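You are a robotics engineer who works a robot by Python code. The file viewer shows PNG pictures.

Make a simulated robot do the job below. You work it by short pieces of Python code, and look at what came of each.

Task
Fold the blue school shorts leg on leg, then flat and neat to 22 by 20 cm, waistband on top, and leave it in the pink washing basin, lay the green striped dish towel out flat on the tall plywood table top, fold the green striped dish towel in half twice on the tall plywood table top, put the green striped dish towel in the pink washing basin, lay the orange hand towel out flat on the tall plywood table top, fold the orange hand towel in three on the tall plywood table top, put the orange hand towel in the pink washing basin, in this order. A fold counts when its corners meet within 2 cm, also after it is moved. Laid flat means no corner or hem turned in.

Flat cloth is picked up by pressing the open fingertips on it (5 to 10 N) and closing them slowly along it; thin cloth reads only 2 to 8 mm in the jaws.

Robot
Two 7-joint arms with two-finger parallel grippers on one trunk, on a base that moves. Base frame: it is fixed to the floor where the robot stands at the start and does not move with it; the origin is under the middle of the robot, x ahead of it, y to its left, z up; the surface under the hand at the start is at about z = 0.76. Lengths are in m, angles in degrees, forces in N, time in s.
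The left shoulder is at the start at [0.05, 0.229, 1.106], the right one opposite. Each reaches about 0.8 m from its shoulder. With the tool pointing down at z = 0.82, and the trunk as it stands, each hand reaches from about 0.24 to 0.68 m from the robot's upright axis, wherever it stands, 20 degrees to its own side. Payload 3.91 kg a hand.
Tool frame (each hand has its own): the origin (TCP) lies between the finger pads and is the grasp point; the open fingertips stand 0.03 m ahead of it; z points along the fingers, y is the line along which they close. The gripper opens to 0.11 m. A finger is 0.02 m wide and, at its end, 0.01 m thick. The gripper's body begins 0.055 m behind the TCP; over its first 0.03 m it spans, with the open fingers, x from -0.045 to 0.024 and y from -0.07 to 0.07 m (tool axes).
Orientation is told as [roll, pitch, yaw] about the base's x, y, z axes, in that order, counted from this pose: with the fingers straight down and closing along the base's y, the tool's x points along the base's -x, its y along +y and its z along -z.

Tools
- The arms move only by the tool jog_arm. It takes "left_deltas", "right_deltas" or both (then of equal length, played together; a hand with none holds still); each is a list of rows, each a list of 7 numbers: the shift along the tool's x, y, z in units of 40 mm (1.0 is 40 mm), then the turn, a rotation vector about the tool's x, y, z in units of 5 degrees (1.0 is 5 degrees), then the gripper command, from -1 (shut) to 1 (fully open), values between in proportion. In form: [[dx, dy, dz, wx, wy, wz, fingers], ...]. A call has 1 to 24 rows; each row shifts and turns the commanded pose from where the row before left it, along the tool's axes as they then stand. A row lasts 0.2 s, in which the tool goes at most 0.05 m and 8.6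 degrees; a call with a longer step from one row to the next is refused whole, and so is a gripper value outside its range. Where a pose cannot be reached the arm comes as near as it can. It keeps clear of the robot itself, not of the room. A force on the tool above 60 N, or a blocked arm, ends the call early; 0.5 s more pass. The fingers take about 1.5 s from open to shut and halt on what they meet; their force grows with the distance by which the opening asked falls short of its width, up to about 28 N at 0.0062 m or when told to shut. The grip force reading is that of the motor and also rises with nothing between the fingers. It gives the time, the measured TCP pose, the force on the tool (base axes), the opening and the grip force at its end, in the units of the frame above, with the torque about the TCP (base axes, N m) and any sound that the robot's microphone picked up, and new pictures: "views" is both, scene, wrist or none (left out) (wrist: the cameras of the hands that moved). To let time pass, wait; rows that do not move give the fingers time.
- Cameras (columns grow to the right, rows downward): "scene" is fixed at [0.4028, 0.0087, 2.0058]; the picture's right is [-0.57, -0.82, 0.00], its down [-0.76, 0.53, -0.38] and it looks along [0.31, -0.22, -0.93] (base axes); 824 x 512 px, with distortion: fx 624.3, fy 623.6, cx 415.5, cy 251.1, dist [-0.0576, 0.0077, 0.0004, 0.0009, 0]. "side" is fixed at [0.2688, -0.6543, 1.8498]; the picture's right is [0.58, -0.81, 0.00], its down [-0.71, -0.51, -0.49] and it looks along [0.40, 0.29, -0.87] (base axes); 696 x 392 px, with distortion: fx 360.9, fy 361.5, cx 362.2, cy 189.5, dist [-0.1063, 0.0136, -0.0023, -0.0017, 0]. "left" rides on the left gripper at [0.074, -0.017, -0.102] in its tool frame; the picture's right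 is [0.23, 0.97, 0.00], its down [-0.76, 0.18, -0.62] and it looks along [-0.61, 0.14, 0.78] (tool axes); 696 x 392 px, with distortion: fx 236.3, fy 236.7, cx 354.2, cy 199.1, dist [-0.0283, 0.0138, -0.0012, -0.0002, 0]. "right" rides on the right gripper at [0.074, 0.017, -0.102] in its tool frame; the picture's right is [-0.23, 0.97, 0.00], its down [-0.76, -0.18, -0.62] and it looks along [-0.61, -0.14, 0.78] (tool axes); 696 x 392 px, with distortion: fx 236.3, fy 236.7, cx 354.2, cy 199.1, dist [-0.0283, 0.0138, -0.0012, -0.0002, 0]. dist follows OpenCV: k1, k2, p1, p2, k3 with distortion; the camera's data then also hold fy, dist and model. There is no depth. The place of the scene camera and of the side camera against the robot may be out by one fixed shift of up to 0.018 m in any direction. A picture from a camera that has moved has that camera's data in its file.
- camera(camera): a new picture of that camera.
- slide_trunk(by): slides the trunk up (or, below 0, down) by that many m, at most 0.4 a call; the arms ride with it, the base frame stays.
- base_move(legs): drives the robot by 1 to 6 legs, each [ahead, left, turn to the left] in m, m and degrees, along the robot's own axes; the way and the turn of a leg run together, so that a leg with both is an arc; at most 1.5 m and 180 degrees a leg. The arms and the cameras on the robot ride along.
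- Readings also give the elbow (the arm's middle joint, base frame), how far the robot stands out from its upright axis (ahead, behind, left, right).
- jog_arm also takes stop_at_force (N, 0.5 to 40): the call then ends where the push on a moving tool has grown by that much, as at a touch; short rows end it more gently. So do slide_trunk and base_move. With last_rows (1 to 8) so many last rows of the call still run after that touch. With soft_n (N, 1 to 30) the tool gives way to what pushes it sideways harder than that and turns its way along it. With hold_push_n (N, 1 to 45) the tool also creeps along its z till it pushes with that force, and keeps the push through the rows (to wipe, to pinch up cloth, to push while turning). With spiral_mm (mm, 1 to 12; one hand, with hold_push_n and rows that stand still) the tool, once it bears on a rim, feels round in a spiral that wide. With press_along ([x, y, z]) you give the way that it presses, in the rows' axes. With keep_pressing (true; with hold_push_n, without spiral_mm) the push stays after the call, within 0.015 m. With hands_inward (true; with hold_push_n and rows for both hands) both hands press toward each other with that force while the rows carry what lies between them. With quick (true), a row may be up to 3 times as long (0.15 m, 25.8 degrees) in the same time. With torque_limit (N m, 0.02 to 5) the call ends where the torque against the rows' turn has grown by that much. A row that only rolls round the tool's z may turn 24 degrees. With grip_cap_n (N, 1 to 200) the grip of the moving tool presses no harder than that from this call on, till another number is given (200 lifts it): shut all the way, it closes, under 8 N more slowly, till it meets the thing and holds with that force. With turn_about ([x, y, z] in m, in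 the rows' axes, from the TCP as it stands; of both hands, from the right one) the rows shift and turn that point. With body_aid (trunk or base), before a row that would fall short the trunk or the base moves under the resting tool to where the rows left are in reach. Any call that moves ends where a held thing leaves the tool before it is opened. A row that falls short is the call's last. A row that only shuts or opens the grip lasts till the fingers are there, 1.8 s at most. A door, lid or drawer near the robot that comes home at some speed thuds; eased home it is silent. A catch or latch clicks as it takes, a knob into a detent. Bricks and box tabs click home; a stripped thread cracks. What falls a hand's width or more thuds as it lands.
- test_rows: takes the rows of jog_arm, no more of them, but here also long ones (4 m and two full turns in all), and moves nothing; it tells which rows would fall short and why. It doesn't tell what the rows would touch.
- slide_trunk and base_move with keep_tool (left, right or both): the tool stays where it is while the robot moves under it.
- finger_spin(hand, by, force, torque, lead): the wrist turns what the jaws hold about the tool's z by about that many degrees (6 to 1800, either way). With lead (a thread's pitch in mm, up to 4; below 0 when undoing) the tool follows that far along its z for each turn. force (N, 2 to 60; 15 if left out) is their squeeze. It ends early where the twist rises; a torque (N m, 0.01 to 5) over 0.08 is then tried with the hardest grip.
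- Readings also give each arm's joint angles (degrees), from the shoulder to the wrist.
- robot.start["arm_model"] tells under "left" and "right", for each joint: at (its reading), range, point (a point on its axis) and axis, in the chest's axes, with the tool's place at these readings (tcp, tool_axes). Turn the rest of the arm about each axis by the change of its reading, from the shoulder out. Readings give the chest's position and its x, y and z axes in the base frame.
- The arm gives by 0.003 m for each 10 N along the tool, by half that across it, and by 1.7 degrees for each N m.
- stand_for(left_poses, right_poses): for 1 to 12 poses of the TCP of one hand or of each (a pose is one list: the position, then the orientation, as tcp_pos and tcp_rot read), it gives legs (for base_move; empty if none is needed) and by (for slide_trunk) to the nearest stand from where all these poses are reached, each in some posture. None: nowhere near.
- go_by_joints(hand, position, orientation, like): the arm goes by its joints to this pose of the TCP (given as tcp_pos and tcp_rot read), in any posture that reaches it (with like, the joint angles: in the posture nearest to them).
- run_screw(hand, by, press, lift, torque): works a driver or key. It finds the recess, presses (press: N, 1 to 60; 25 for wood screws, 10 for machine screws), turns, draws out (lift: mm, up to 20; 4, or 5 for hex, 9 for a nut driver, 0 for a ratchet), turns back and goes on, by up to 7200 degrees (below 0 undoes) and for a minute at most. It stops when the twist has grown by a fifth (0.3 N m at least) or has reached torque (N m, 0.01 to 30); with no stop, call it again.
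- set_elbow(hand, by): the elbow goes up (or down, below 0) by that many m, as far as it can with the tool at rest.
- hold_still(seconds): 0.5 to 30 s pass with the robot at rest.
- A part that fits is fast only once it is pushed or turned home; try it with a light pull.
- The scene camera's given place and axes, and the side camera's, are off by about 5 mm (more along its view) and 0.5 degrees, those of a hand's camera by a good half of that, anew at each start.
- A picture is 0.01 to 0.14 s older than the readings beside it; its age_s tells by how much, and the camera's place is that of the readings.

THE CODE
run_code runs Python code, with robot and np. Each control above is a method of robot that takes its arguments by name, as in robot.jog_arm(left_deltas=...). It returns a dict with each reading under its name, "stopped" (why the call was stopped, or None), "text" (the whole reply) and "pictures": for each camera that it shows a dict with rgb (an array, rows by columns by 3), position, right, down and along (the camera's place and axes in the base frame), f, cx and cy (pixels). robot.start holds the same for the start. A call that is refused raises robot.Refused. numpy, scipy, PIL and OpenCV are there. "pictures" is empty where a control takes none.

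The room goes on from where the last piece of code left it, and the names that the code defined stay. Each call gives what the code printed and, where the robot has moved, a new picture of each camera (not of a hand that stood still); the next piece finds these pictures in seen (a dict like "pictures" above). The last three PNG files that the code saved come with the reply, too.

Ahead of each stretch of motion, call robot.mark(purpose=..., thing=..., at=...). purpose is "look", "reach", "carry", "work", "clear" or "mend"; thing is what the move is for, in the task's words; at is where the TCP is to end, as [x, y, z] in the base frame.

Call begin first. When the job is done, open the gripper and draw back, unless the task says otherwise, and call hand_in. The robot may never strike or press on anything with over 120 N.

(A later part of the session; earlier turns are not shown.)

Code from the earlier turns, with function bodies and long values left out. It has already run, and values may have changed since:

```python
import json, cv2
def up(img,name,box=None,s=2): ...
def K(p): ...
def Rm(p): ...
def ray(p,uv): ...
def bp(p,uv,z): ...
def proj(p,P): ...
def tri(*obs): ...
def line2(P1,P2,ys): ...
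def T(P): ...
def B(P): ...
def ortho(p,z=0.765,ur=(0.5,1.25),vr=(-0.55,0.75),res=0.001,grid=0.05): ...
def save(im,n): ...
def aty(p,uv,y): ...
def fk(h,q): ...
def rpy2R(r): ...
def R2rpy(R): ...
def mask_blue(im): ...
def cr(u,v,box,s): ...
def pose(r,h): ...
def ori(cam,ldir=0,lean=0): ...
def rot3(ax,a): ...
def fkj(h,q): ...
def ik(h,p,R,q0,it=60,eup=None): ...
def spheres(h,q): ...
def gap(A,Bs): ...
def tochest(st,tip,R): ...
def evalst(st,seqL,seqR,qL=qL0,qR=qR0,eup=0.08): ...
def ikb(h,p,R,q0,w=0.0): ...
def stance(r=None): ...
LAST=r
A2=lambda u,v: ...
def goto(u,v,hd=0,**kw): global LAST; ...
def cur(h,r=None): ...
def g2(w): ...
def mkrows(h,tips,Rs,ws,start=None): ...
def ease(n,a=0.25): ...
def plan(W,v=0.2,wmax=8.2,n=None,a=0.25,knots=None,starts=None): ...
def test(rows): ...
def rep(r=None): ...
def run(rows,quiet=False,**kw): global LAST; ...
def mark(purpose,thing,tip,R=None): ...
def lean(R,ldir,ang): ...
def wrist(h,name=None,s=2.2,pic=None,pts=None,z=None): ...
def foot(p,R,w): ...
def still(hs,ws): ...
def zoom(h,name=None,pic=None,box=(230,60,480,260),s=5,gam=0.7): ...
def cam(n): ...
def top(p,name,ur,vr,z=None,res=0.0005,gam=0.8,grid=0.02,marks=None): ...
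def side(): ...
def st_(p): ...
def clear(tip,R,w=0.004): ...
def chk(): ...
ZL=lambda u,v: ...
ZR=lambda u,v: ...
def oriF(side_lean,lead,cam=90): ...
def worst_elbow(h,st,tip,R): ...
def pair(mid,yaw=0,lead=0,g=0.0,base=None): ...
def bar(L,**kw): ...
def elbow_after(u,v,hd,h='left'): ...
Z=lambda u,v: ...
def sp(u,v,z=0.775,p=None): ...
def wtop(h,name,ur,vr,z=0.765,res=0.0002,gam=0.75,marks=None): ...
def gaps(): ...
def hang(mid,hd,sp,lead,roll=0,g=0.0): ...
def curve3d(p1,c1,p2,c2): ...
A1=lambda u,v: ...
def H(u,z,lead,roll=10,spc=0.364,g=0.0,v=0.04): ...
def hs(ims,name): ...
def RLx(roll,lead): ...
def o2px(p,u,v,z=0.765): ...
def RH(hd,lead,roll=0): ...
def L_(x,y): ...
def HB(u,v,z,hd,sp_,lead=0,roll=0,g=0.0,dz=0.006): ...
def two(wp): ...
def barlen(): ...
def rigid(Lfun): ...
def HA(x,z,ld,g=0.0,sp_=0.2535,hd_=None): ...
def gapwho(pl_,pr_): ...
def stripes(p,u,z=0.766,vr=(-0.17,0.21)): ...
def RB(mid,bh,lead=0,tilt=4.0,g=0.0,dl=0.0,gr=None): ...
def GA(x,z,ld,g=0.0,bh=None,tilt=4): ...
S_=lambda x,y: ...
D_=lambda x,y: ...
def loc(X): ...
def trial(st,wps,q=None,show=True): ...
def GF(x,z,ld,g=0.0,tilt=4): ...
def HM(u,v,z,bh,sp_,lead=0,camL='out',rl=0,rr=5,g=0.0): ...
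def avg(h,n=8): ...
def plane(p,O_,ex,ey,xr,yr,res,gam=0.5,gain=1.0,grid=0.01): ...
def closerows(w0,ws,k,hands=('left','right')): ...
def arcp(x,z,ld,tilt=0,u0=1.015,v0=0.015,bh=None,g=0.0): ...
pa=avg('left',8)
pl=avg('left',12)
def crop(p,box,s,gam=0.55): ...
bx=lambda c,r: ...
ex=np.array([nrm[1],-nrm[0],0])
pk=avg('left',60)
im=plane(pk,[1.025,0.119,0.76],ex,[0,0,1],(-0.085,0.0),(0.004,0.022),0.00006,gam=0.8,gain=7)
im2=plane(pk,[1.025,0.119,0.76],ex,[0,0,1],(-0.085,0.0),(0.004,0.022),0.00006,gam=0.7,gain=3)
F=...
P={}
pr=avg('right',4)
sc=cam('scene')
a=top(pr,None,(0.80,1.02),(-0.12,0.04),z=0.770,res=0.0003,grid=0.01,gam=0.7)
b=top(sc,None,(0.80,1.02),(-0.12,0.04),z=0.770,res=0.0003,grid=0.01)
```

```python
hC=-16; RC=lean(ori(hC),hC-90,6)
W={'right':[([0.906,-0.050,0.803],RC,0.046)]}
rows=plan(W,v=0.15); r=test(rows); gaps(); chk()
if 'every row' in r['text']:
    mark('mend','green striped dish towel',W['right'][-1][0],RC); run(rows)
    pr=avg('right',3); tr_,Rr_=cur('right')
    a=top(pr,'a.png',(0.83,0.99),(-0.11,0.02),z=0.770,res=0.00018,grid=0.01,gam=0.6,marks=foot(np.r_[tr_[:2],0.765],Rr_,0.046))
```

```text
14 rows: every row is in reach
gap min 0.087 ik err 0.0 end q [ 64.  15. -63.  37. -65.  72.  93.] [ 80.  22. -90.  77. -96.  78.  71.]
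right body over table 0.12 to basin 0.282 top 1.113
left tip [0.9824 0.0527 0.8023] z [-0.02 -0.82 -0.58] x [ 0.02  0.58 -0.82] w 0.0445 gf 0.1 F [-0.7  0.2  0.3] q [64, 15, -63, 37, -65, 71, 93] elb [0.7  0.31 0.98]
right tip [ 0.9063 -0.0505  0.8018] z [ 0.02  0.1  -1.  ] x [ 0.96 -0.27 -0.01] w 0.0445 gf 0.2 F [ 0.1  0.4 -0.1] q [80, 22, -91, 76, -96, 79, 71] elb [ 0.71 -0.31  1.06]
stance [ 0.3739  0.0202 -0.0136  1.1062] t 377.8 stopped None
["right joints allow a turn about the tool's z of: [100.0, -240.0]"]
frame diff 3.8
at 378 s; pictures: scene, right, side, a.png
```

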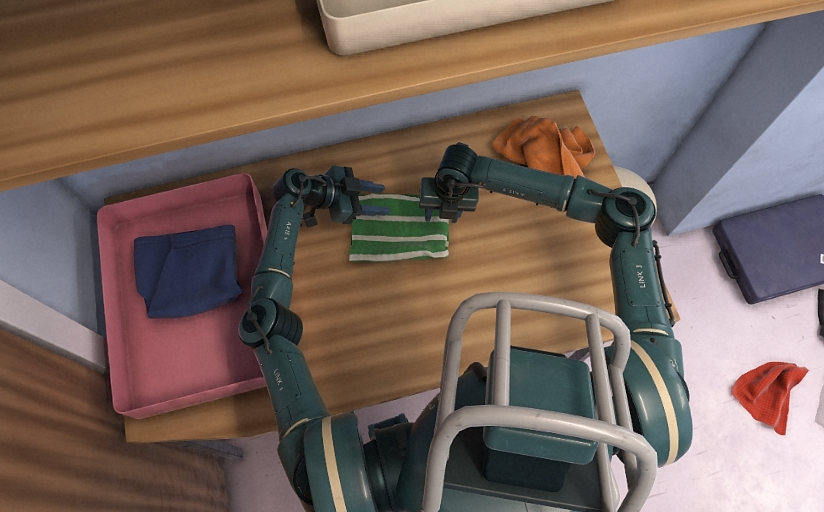

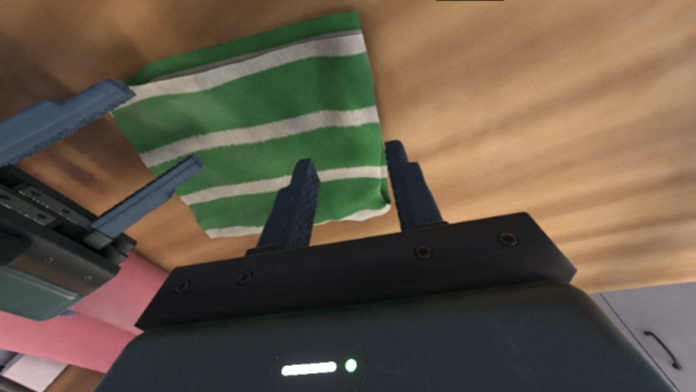

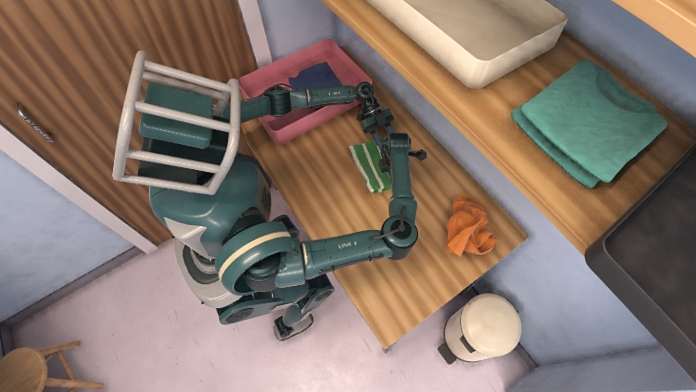

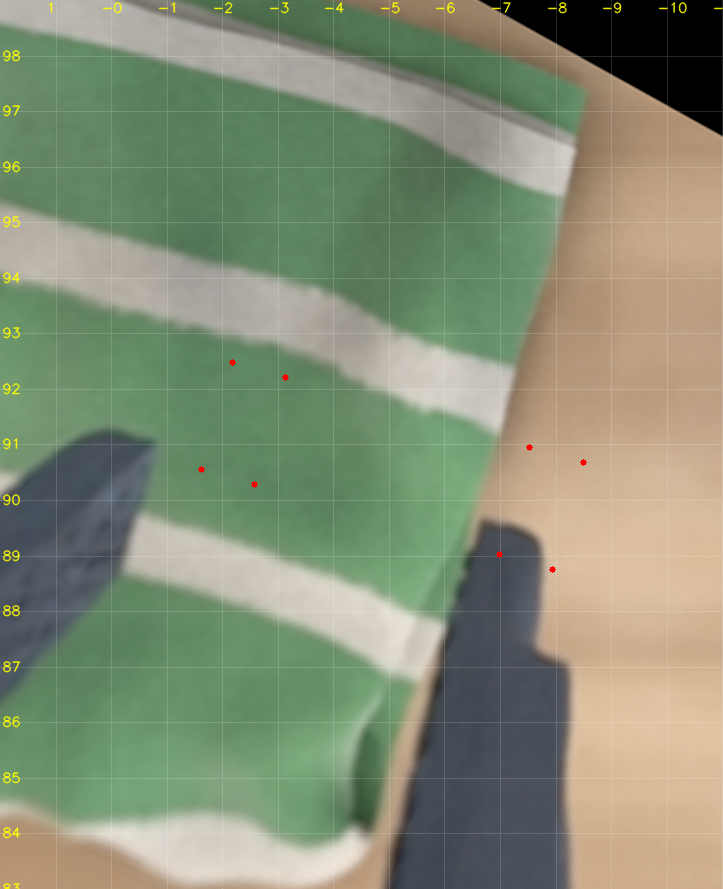

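```python
W={'right':[([0.906,-0.0505,0.7625],RC,0.046)]}
rows=plan(W,n=4,a=0.15)
mark('mend','green striped dish towel',W['right'][-1][0],RC); run(rows,quiet=True)
rows=still(['right'],[0.046]*2); rows['right']+=closerows(0.046,[0.041,0.036,0.031,0.026,0.021],-0.5,['right'])['right']
run(rows,hold_push_n=7)
pr=avg('right',3); save(crop(pr,(250,10,450,220),5,0.6),'a.png')
```

```text
left tip [0.9821 0.0527 0.8028] z [-0.02 -0.82 -0.58] x [ 0.02  0.58 -0.82] w 0.0445 gf 0.1 F [-0.9  0.   0.4] q [64, 15, -63, 37, -65, 71, 93] elb [0.7  0.31 0.98]
right tip [ 0.91   -0.0375  0.7565] z [ 0.03  0.1  -0.99] x [ 0.96 -0.28  0.  ] w 0.0197 gf 0.7 F [-0.2 -2.2  4.8] q [76, 18, -92, 72, -99, 74, 70] elb [ 0.71 -0.29  1.03]
stance [ 0.3734  0.0201 -0.0136  1.1063] t 380.7 stopped None
["right joints allow a turn about the tool's z of: [100.0, -240.0]"]
frame diff 3.67
at 381 s; pictures: scene, right, side, a.png
```

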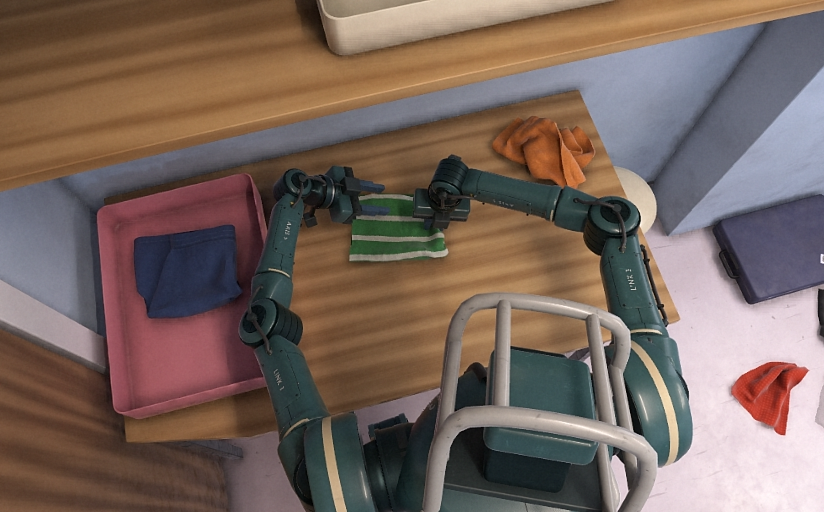

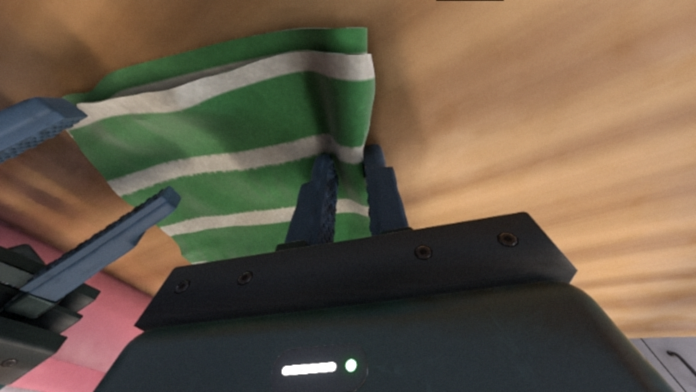

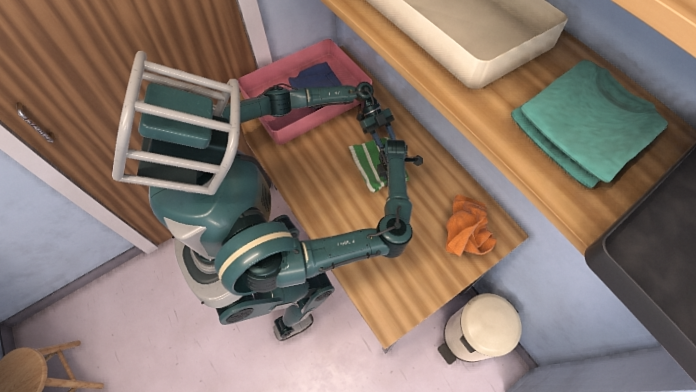

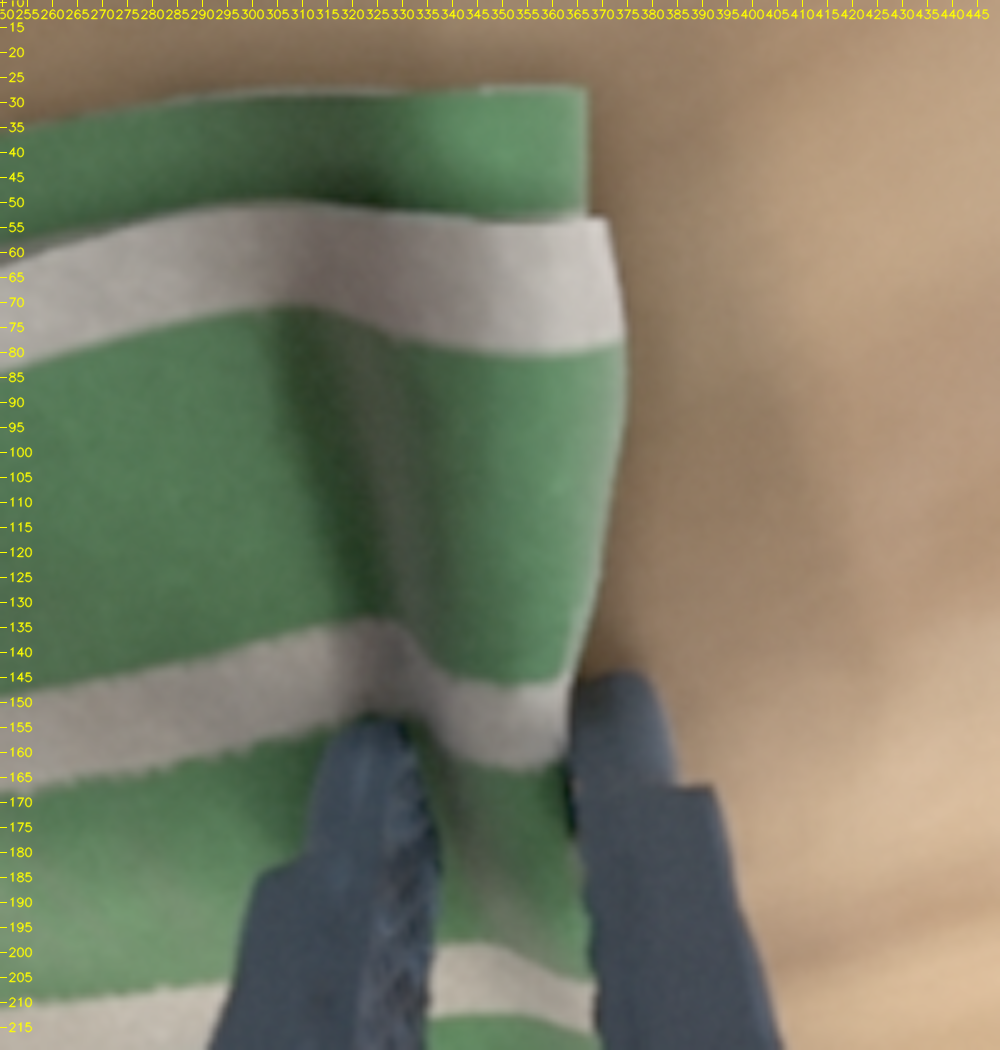

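```python
rows=closerows(0.0197,[0.014,0.008,0.0,0.0],-0.4,['right'])
run(rows,hold_push_n=6,quiet=True); print(LAST['right_width'],LAST['right_finger_force'])
tr_,Rr_=cur('right')
run(plan({'right':[(tr_+[0,0,0.005],Rr_,0)]},n=2,a=0.1),quiet=True); print(LAST['right_width'],LAST['right_finger_force'])
if LAST['right_width']>0.0028:
    RC0=ori(hC)
    W={'right':[([0.910,-0.036,0.84],RC0,0)]}
    rows=plan(W,v=0.08); mark('mend','green striped dish towel',W['right'][-1][0],RC0); run(rows)
pr=avg('right',2); pk2=avg('left',6); sc=cam('scene'); sd=side()
c=proj(sd,B([0.92,0.0,0.80]))[0].astype(int); a=sd['rgb'][c[1]-45:c[1]+45,c[0]-55:c[0]+55]
c=proj(sc,B([0.92,0.0,0.80]))[0].astype(int); b=sc['rgb'][c[1]-60:c[1]+60,c[0]-80:c[0]+80]
hs([cv2.resize(a,None,fx=6,fy=6,interpolation=cv2.INTER_CUBIC),cv2.resize(b,None,fx=4.5,fy=4.5,interpolation=cv2.INTER_CUBIC)],'a.png')
save(crop(pk2,(150,0,530,260),3.4,0.5),'b.png')
```

```text
0.0071 26.3
0.0068 24.7
left tip [0.9825 0.0528 0.8025] z [-0.02 -0.82 -0.58] x [ 0.02  0.58 -0.82] w 0.0445 gf 0.1 F [-0.9 -0.   0.6] q [64, 15, -63, 37, -65, 71, 93] elb [0.7  0.31 0.98]
right tip [ 0.9093 -0.0357  0.8404] z [-0. -0. -1.] x [ 0.96 -0.27 -0.  ] w 0.0068 gf 24.0 F [-0.2  0.5 -0.5] q [85, 16, -90, 72, -94, 87, 72] elb [ 0.73 -0.27  1.08]
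stance [ 0.3739  0.0202 -0.0136  1.1062] t 384.4 stopped None
["right joints allow a turn about the tool's z of: [100.0, -240.0]"]
frame diff 8.62
frame diff 2.93
at 384 s; pictures: scene, right, side, a.png, b.png
```

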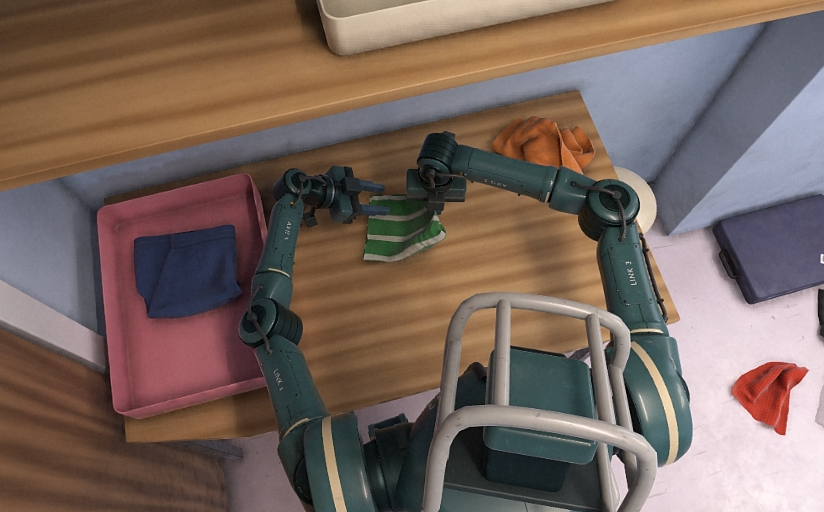

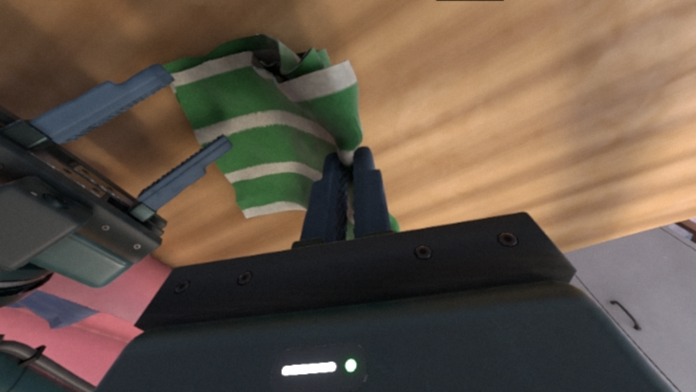

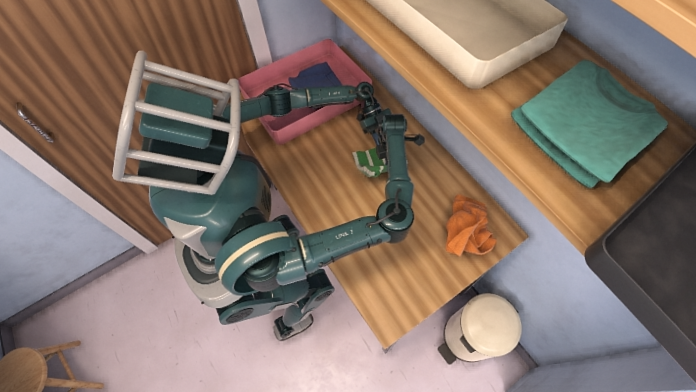

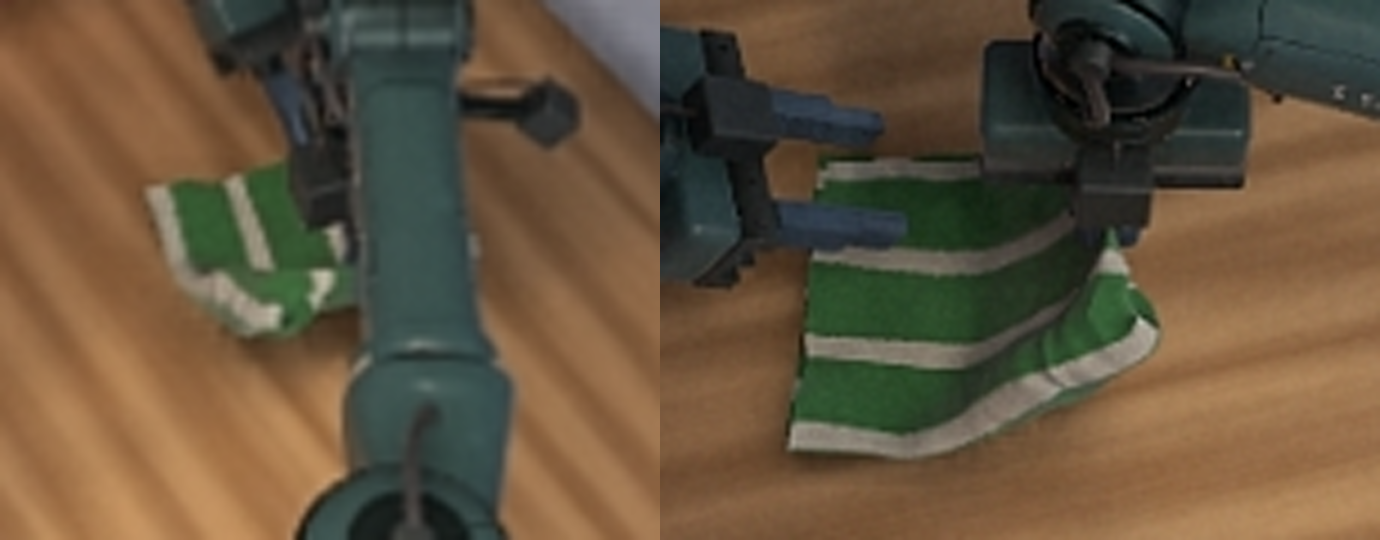

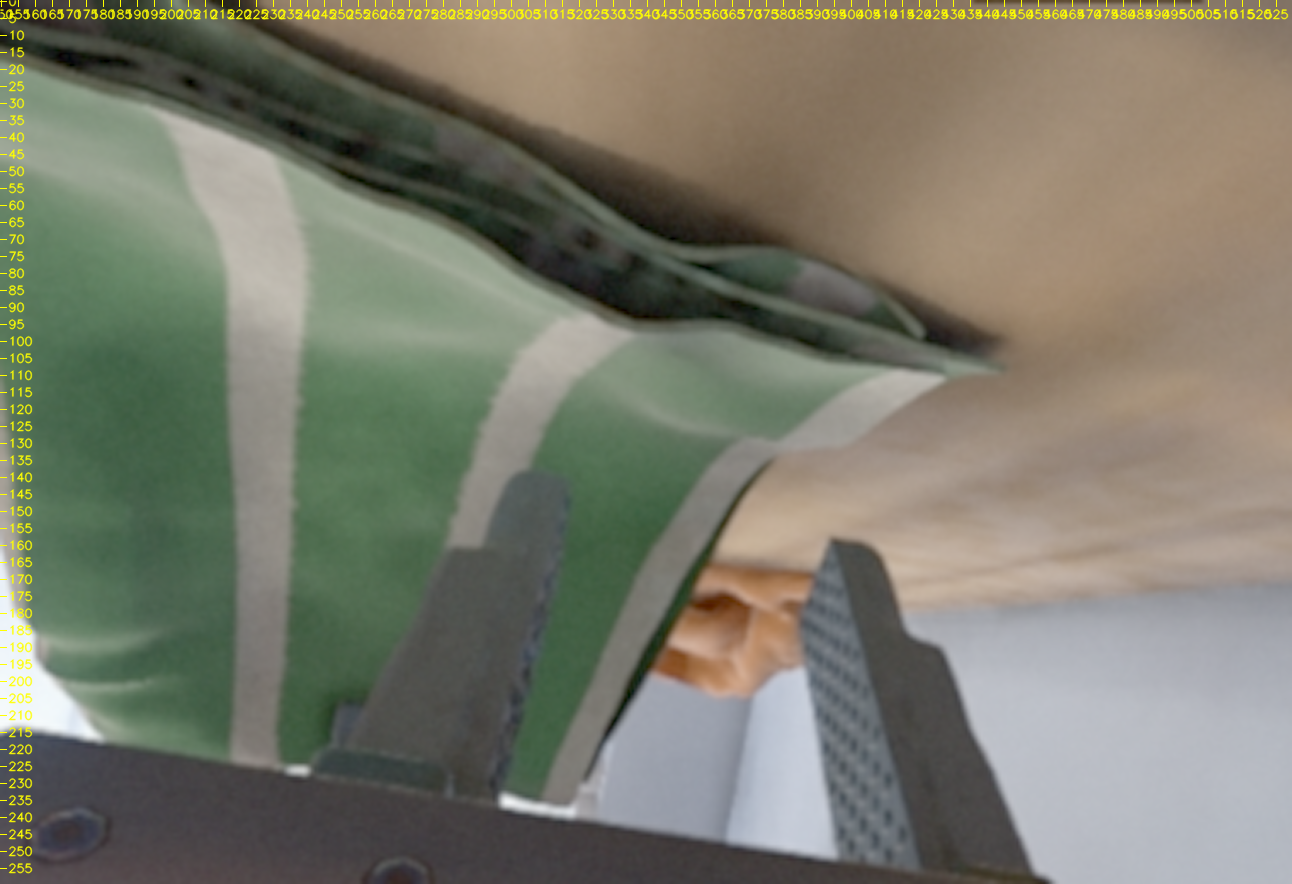

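```python
W={'right':[([0.910,-0.034,0.918],RC0,0)]}
rows=plan(W,v=0.1); r=test(rows); mark('mend','green striped dish towel',W['right'][-1][0],RC0); run(rows)
def views(P,boxL=(150,0,530,260)):
    global pr,pk2,sc,sd
    pr=avg('right',2); pk2=avg('left',8); sc=cam('scene'); sd=side()
    c=proj(sd,B(P))[0].astype(int); a=sd['rgb'][c[1]-45:c[1]+45,c[0]-55:c[0]+55]
    c=proj(sc,B(P))[0].astype(int); b=sc['rgb'][c[1]-60:c[1]+60,c[0]-80:c[0]+80]
    hs([cv2.resize(a,None,fx=6,fy=6,interpolation=cv2.INTER_CUBIC),cv2.resize(b,None,fx=4.5,fy=4.5,interpolation=cv2.INTER_CUBIC)],'a.png')
    im=(255*np.clip(pk2['rgb']/255.,0,1)**0.5).astype(np.uint8); up(im,'b.png',boxL,1300/(boxL[2]-boxL[0]))
views([0.92,0.0,0.82],(120,30,460,240))
```

```text
5 rows: every row is in reach
left tip [0.9824 0.0527 0.8025] z [-0.02 -0.82 -0.58] x [ 0.02  0.58 -0.82] w 0.0445 gf 0.0 F [-1.   0.1  0.6] q [64, 15, -63, 37, -65, 71, 93] elb [0.7  0.31 0.98]
right tip [ 0.9102 -0.0344  0.9182] z [-0. -0. -1.] x [ 0.96 -0.28 -0.  ] w 0.0068 gf 24.5 F [ 0.1  0.5 -0.5] q [92, 15, -87, 71, -90, 94, 72] elb [ 0.73 -0.27  1.12]
stance [ 0.3739  0.0201 -0.0136  1.1062] t 385.9 stopped None
["right joints allow a turn about the tool's z of: [100.0, -240.0]"]
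frame diff 2.88
frame diff 2.15
at 386 s; pictures: scene, right, side, a.png, b.png
```

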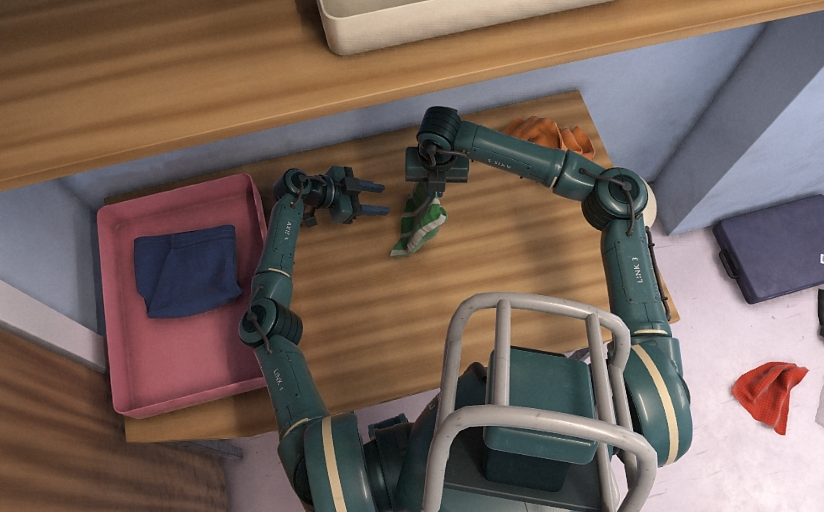

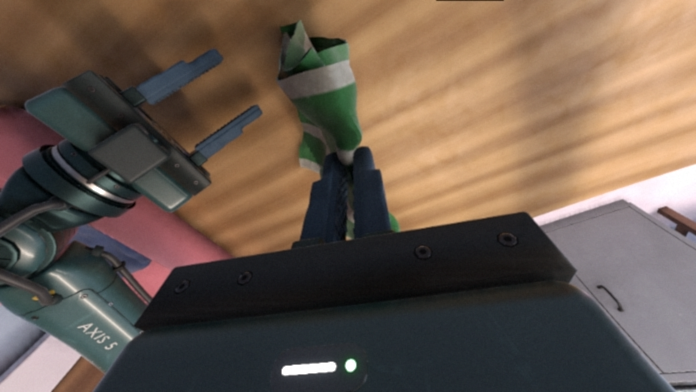

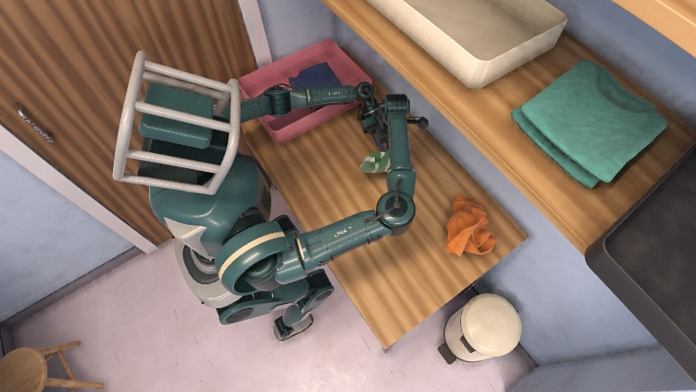

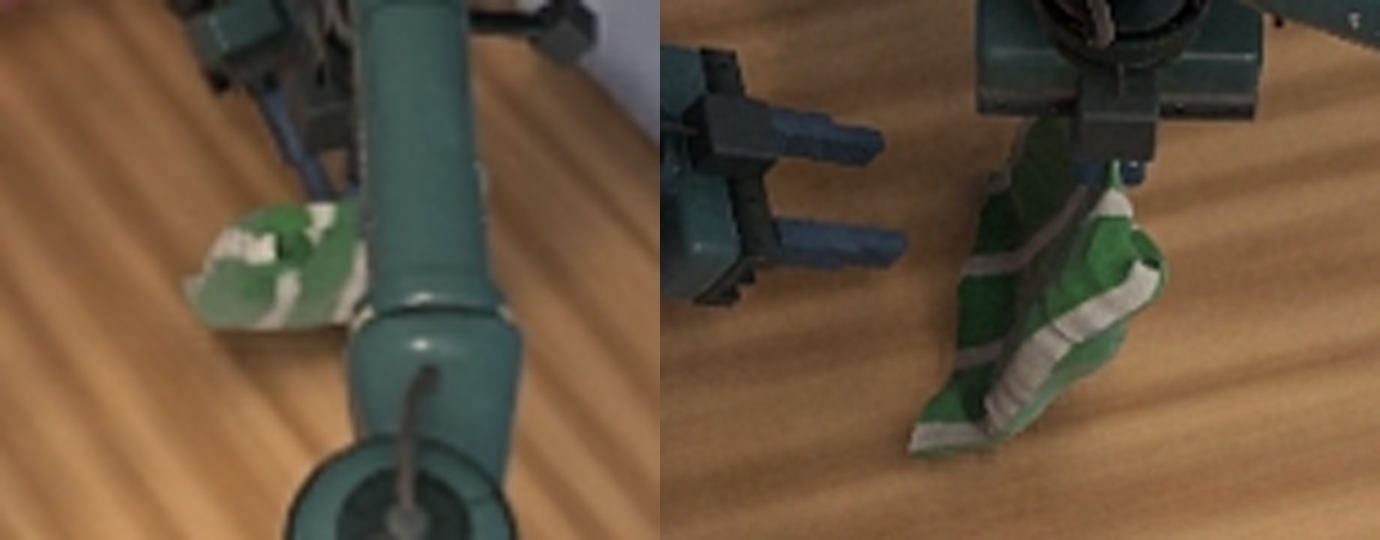

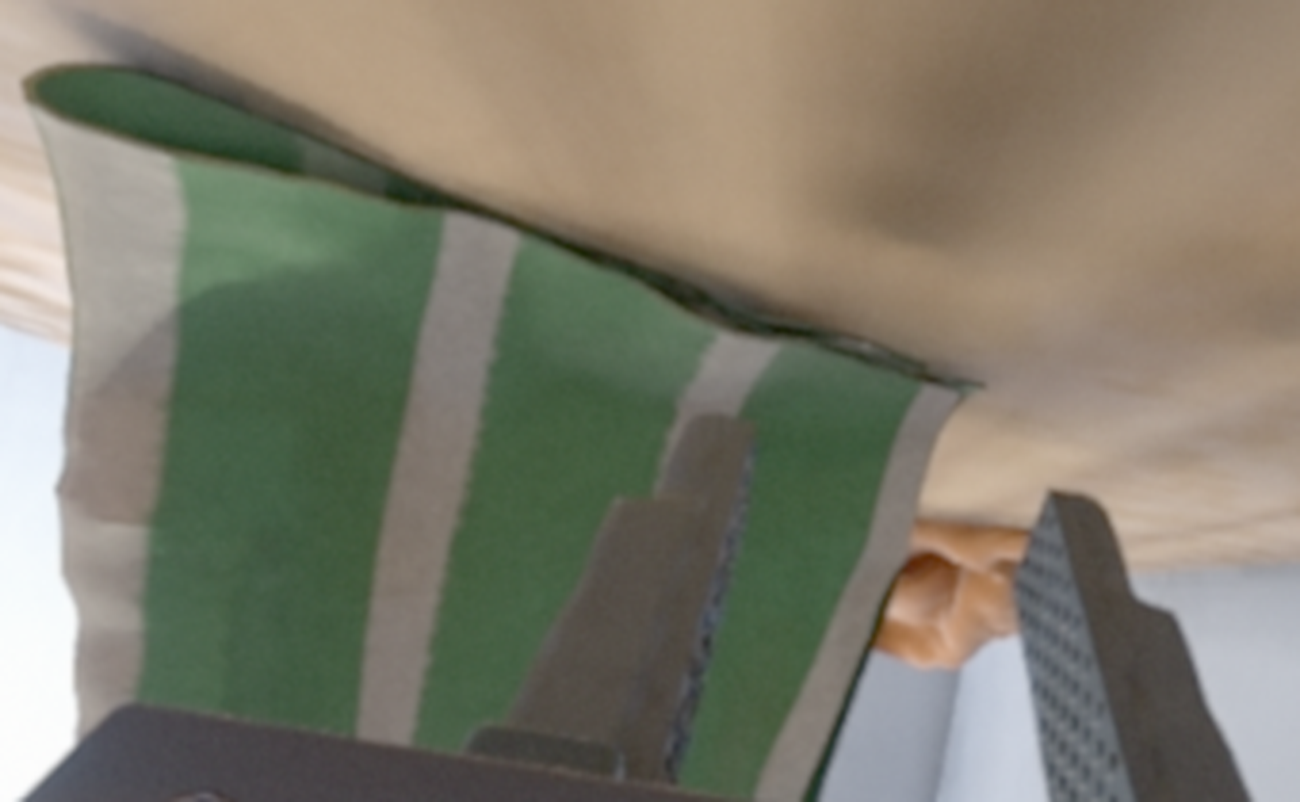

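```python
pk2=avg('left',30)
cpx=(120+985/3.824,30+385/3.824); Cc=T(bp(pk2,cpx,0.764)); print(Cc, T(bp(pk2,(120+450/3.824,30+210/3.824),0.764)))
im=plane(pk2,[Cc[0],Cc[1],0.76],ex,[0,0,1],(-0.08,0.015),(-0.012,0.03),0.00007,gam=0.5,gain=1.6)
im2=crop(pk2,(300,100,390,145),15,0.45)
w=min(im.shape[1],im2.shape[1]); save(np.vstack([im[:,:w],im2[:,:w]]),'a.png')
save(crop(avg('right',6),(265,5,375,115),9,0.55),'b.png')
```

```text
frame diff 11.49
[ 1.0041 -0.0126  0.764 ] [0.8952 0.029  0.764 ]
frame diff 6.75
at 386 s; pictures: a.png, b.png
```

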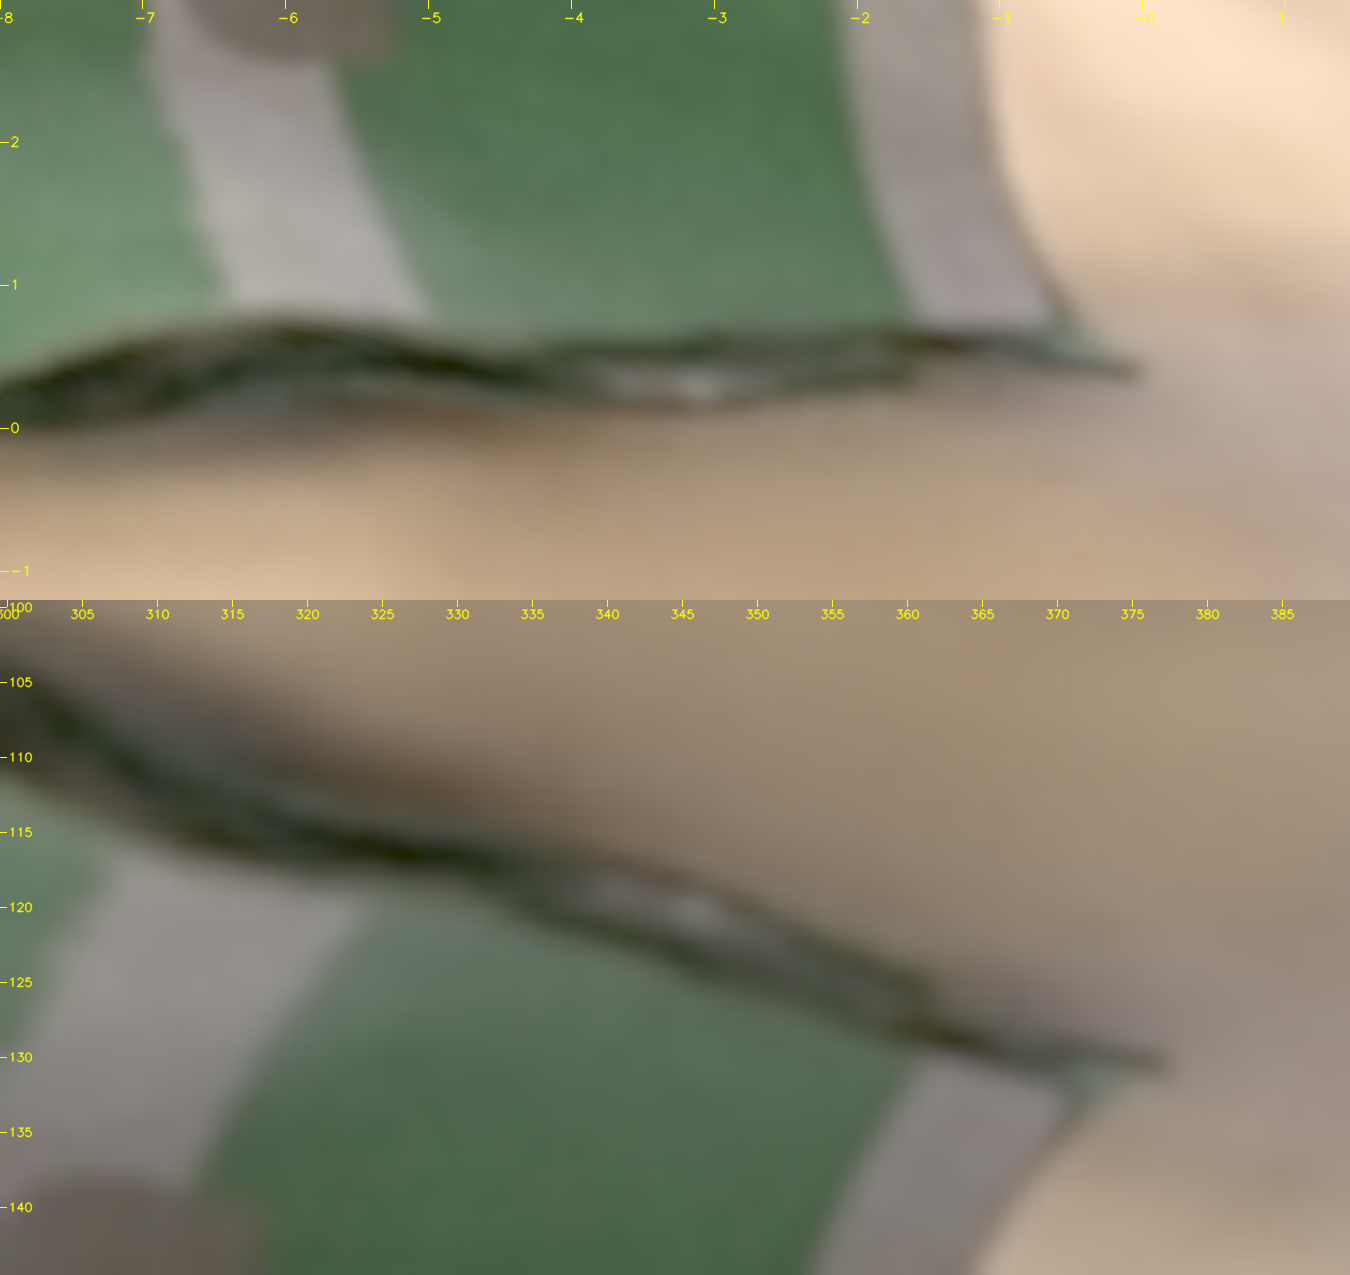

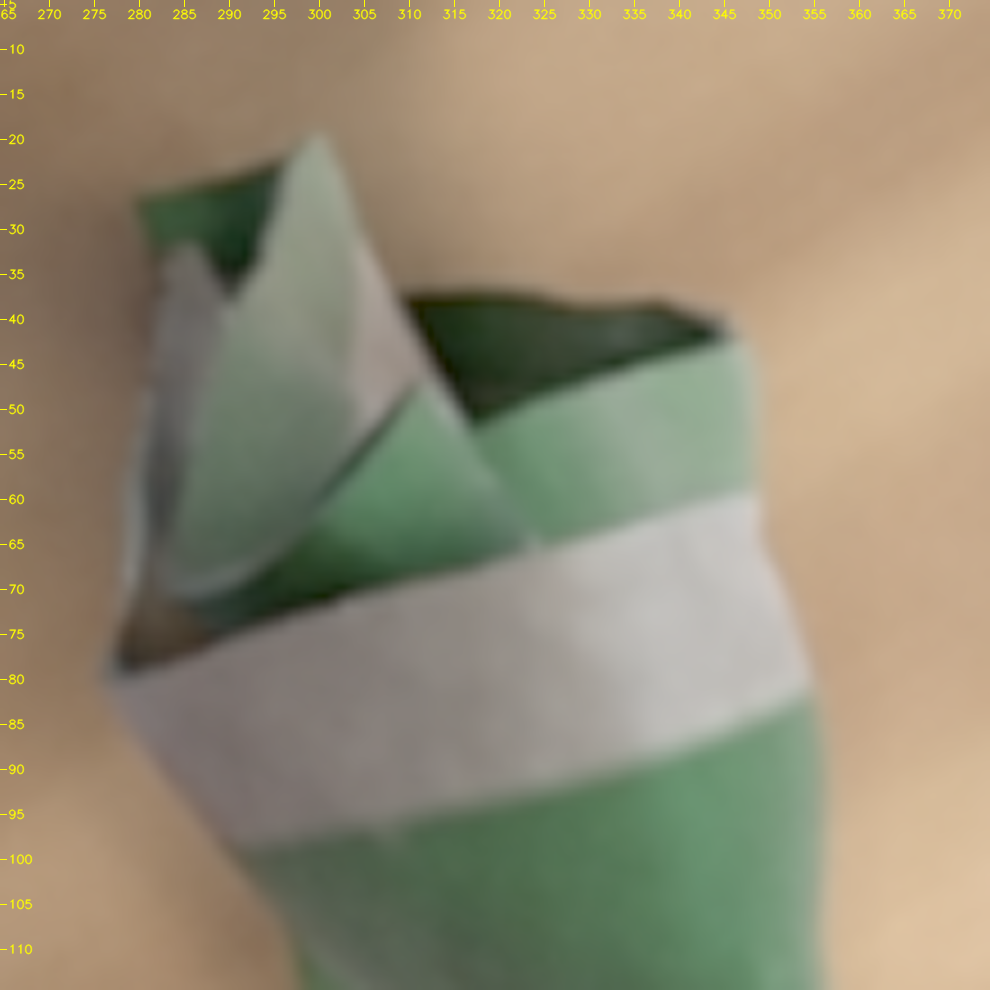

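```python
W={'right':[([0.912,-0.025,0.965],RC0,0)]}
rows=plan(W,v=0.1)
sh=[[0,d/0.04,0,0,0,0,-1] for d in (0.012,-0.024,0.024,-0.024,0.024,-0.012)]
rows['right']+=sh+[[0,0,0,0,0,0,-1]]*2
r=robot.test_rows(right_deltas=rows['right']); print(r['text'][:200])
mark('mend','green striped dish towel',W['right'][-1][0],RC0); run(rows)
views([0.92,0.0,0.84],(120,60,460,270))
```

```text
every row is in reach
left tip [0.9823 0.0525 0.8026] z [-0.03 -0.82 -0.58] x [ 0.02  0.58 -0.82] w 0.0445 gf 0.0 F [-0.9 -0.   0.7] q [64, 15, -63, 37, -65, 71, 93] elb [0.7  0.31 0.98]
right tip [ 0.9115 -0.0257  0.9649] z [ 0.01  0.01 -1.  ] x [ 0.96 -0.28  0.01] w 0.0068 gf 24.2 F [ 0.  -0.3 -0.9] q [96, 13, -84, 69, -87, 98, 72] elb [ 0.73 -0.26  1.14]
stance [ 0.3737  0.0199 -0.019   1.1062] t 388.3 stopped None
["right joints allow a turn about the tool's z of: [100.0, -240.0]"]
frame diff 6.93
frame diff 8.28
at 392 s; pictures: scene, right, side, a.png, b.png
```

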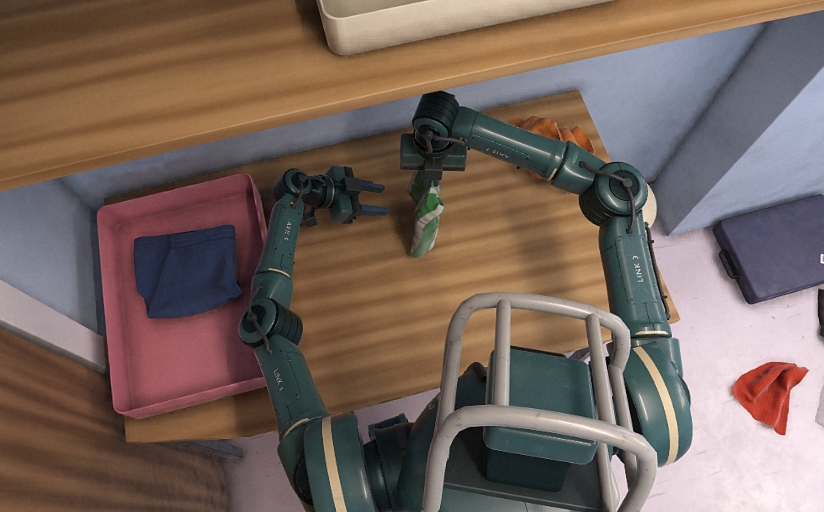

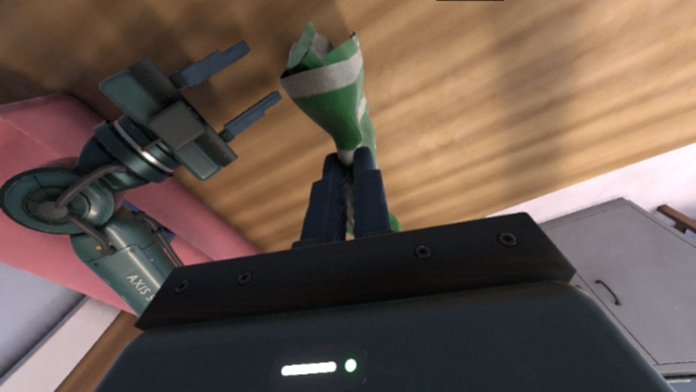

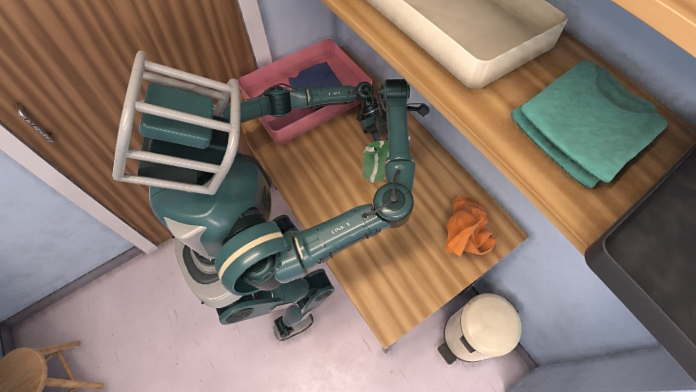

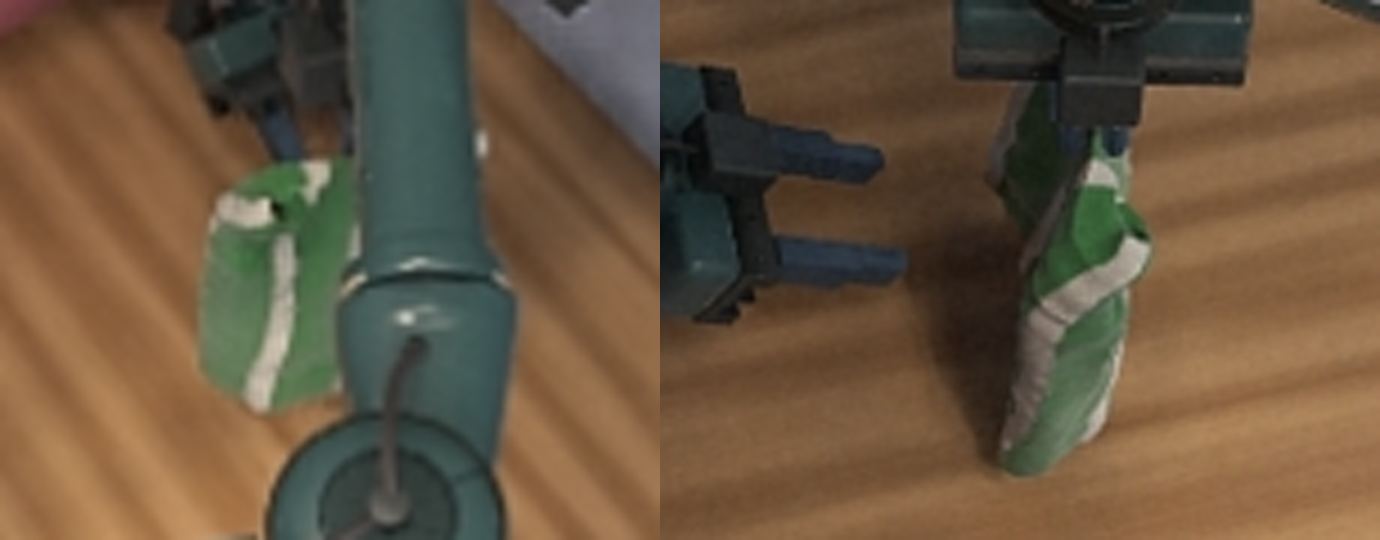

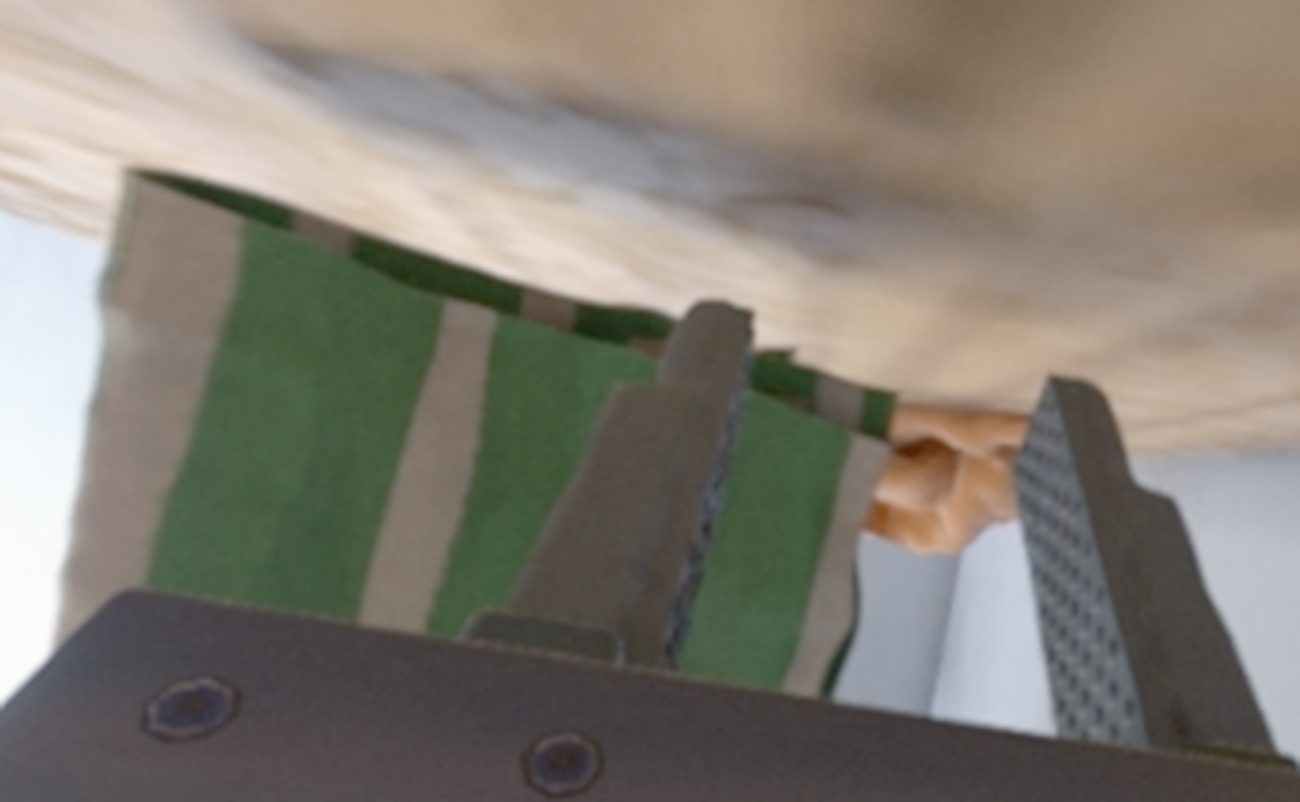

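```python
pr=avg('right',12); pk2=avg('left',20)
save(crop(pr,(270,10,390,130),9,0.55),'a.png'); save(crop(pk2,(265,125,375,200),12,0.5),'b.png')
```

```text
frame diff 1.94
frame diff 4.38
at 392 s; pictures: a.png, b.png
```

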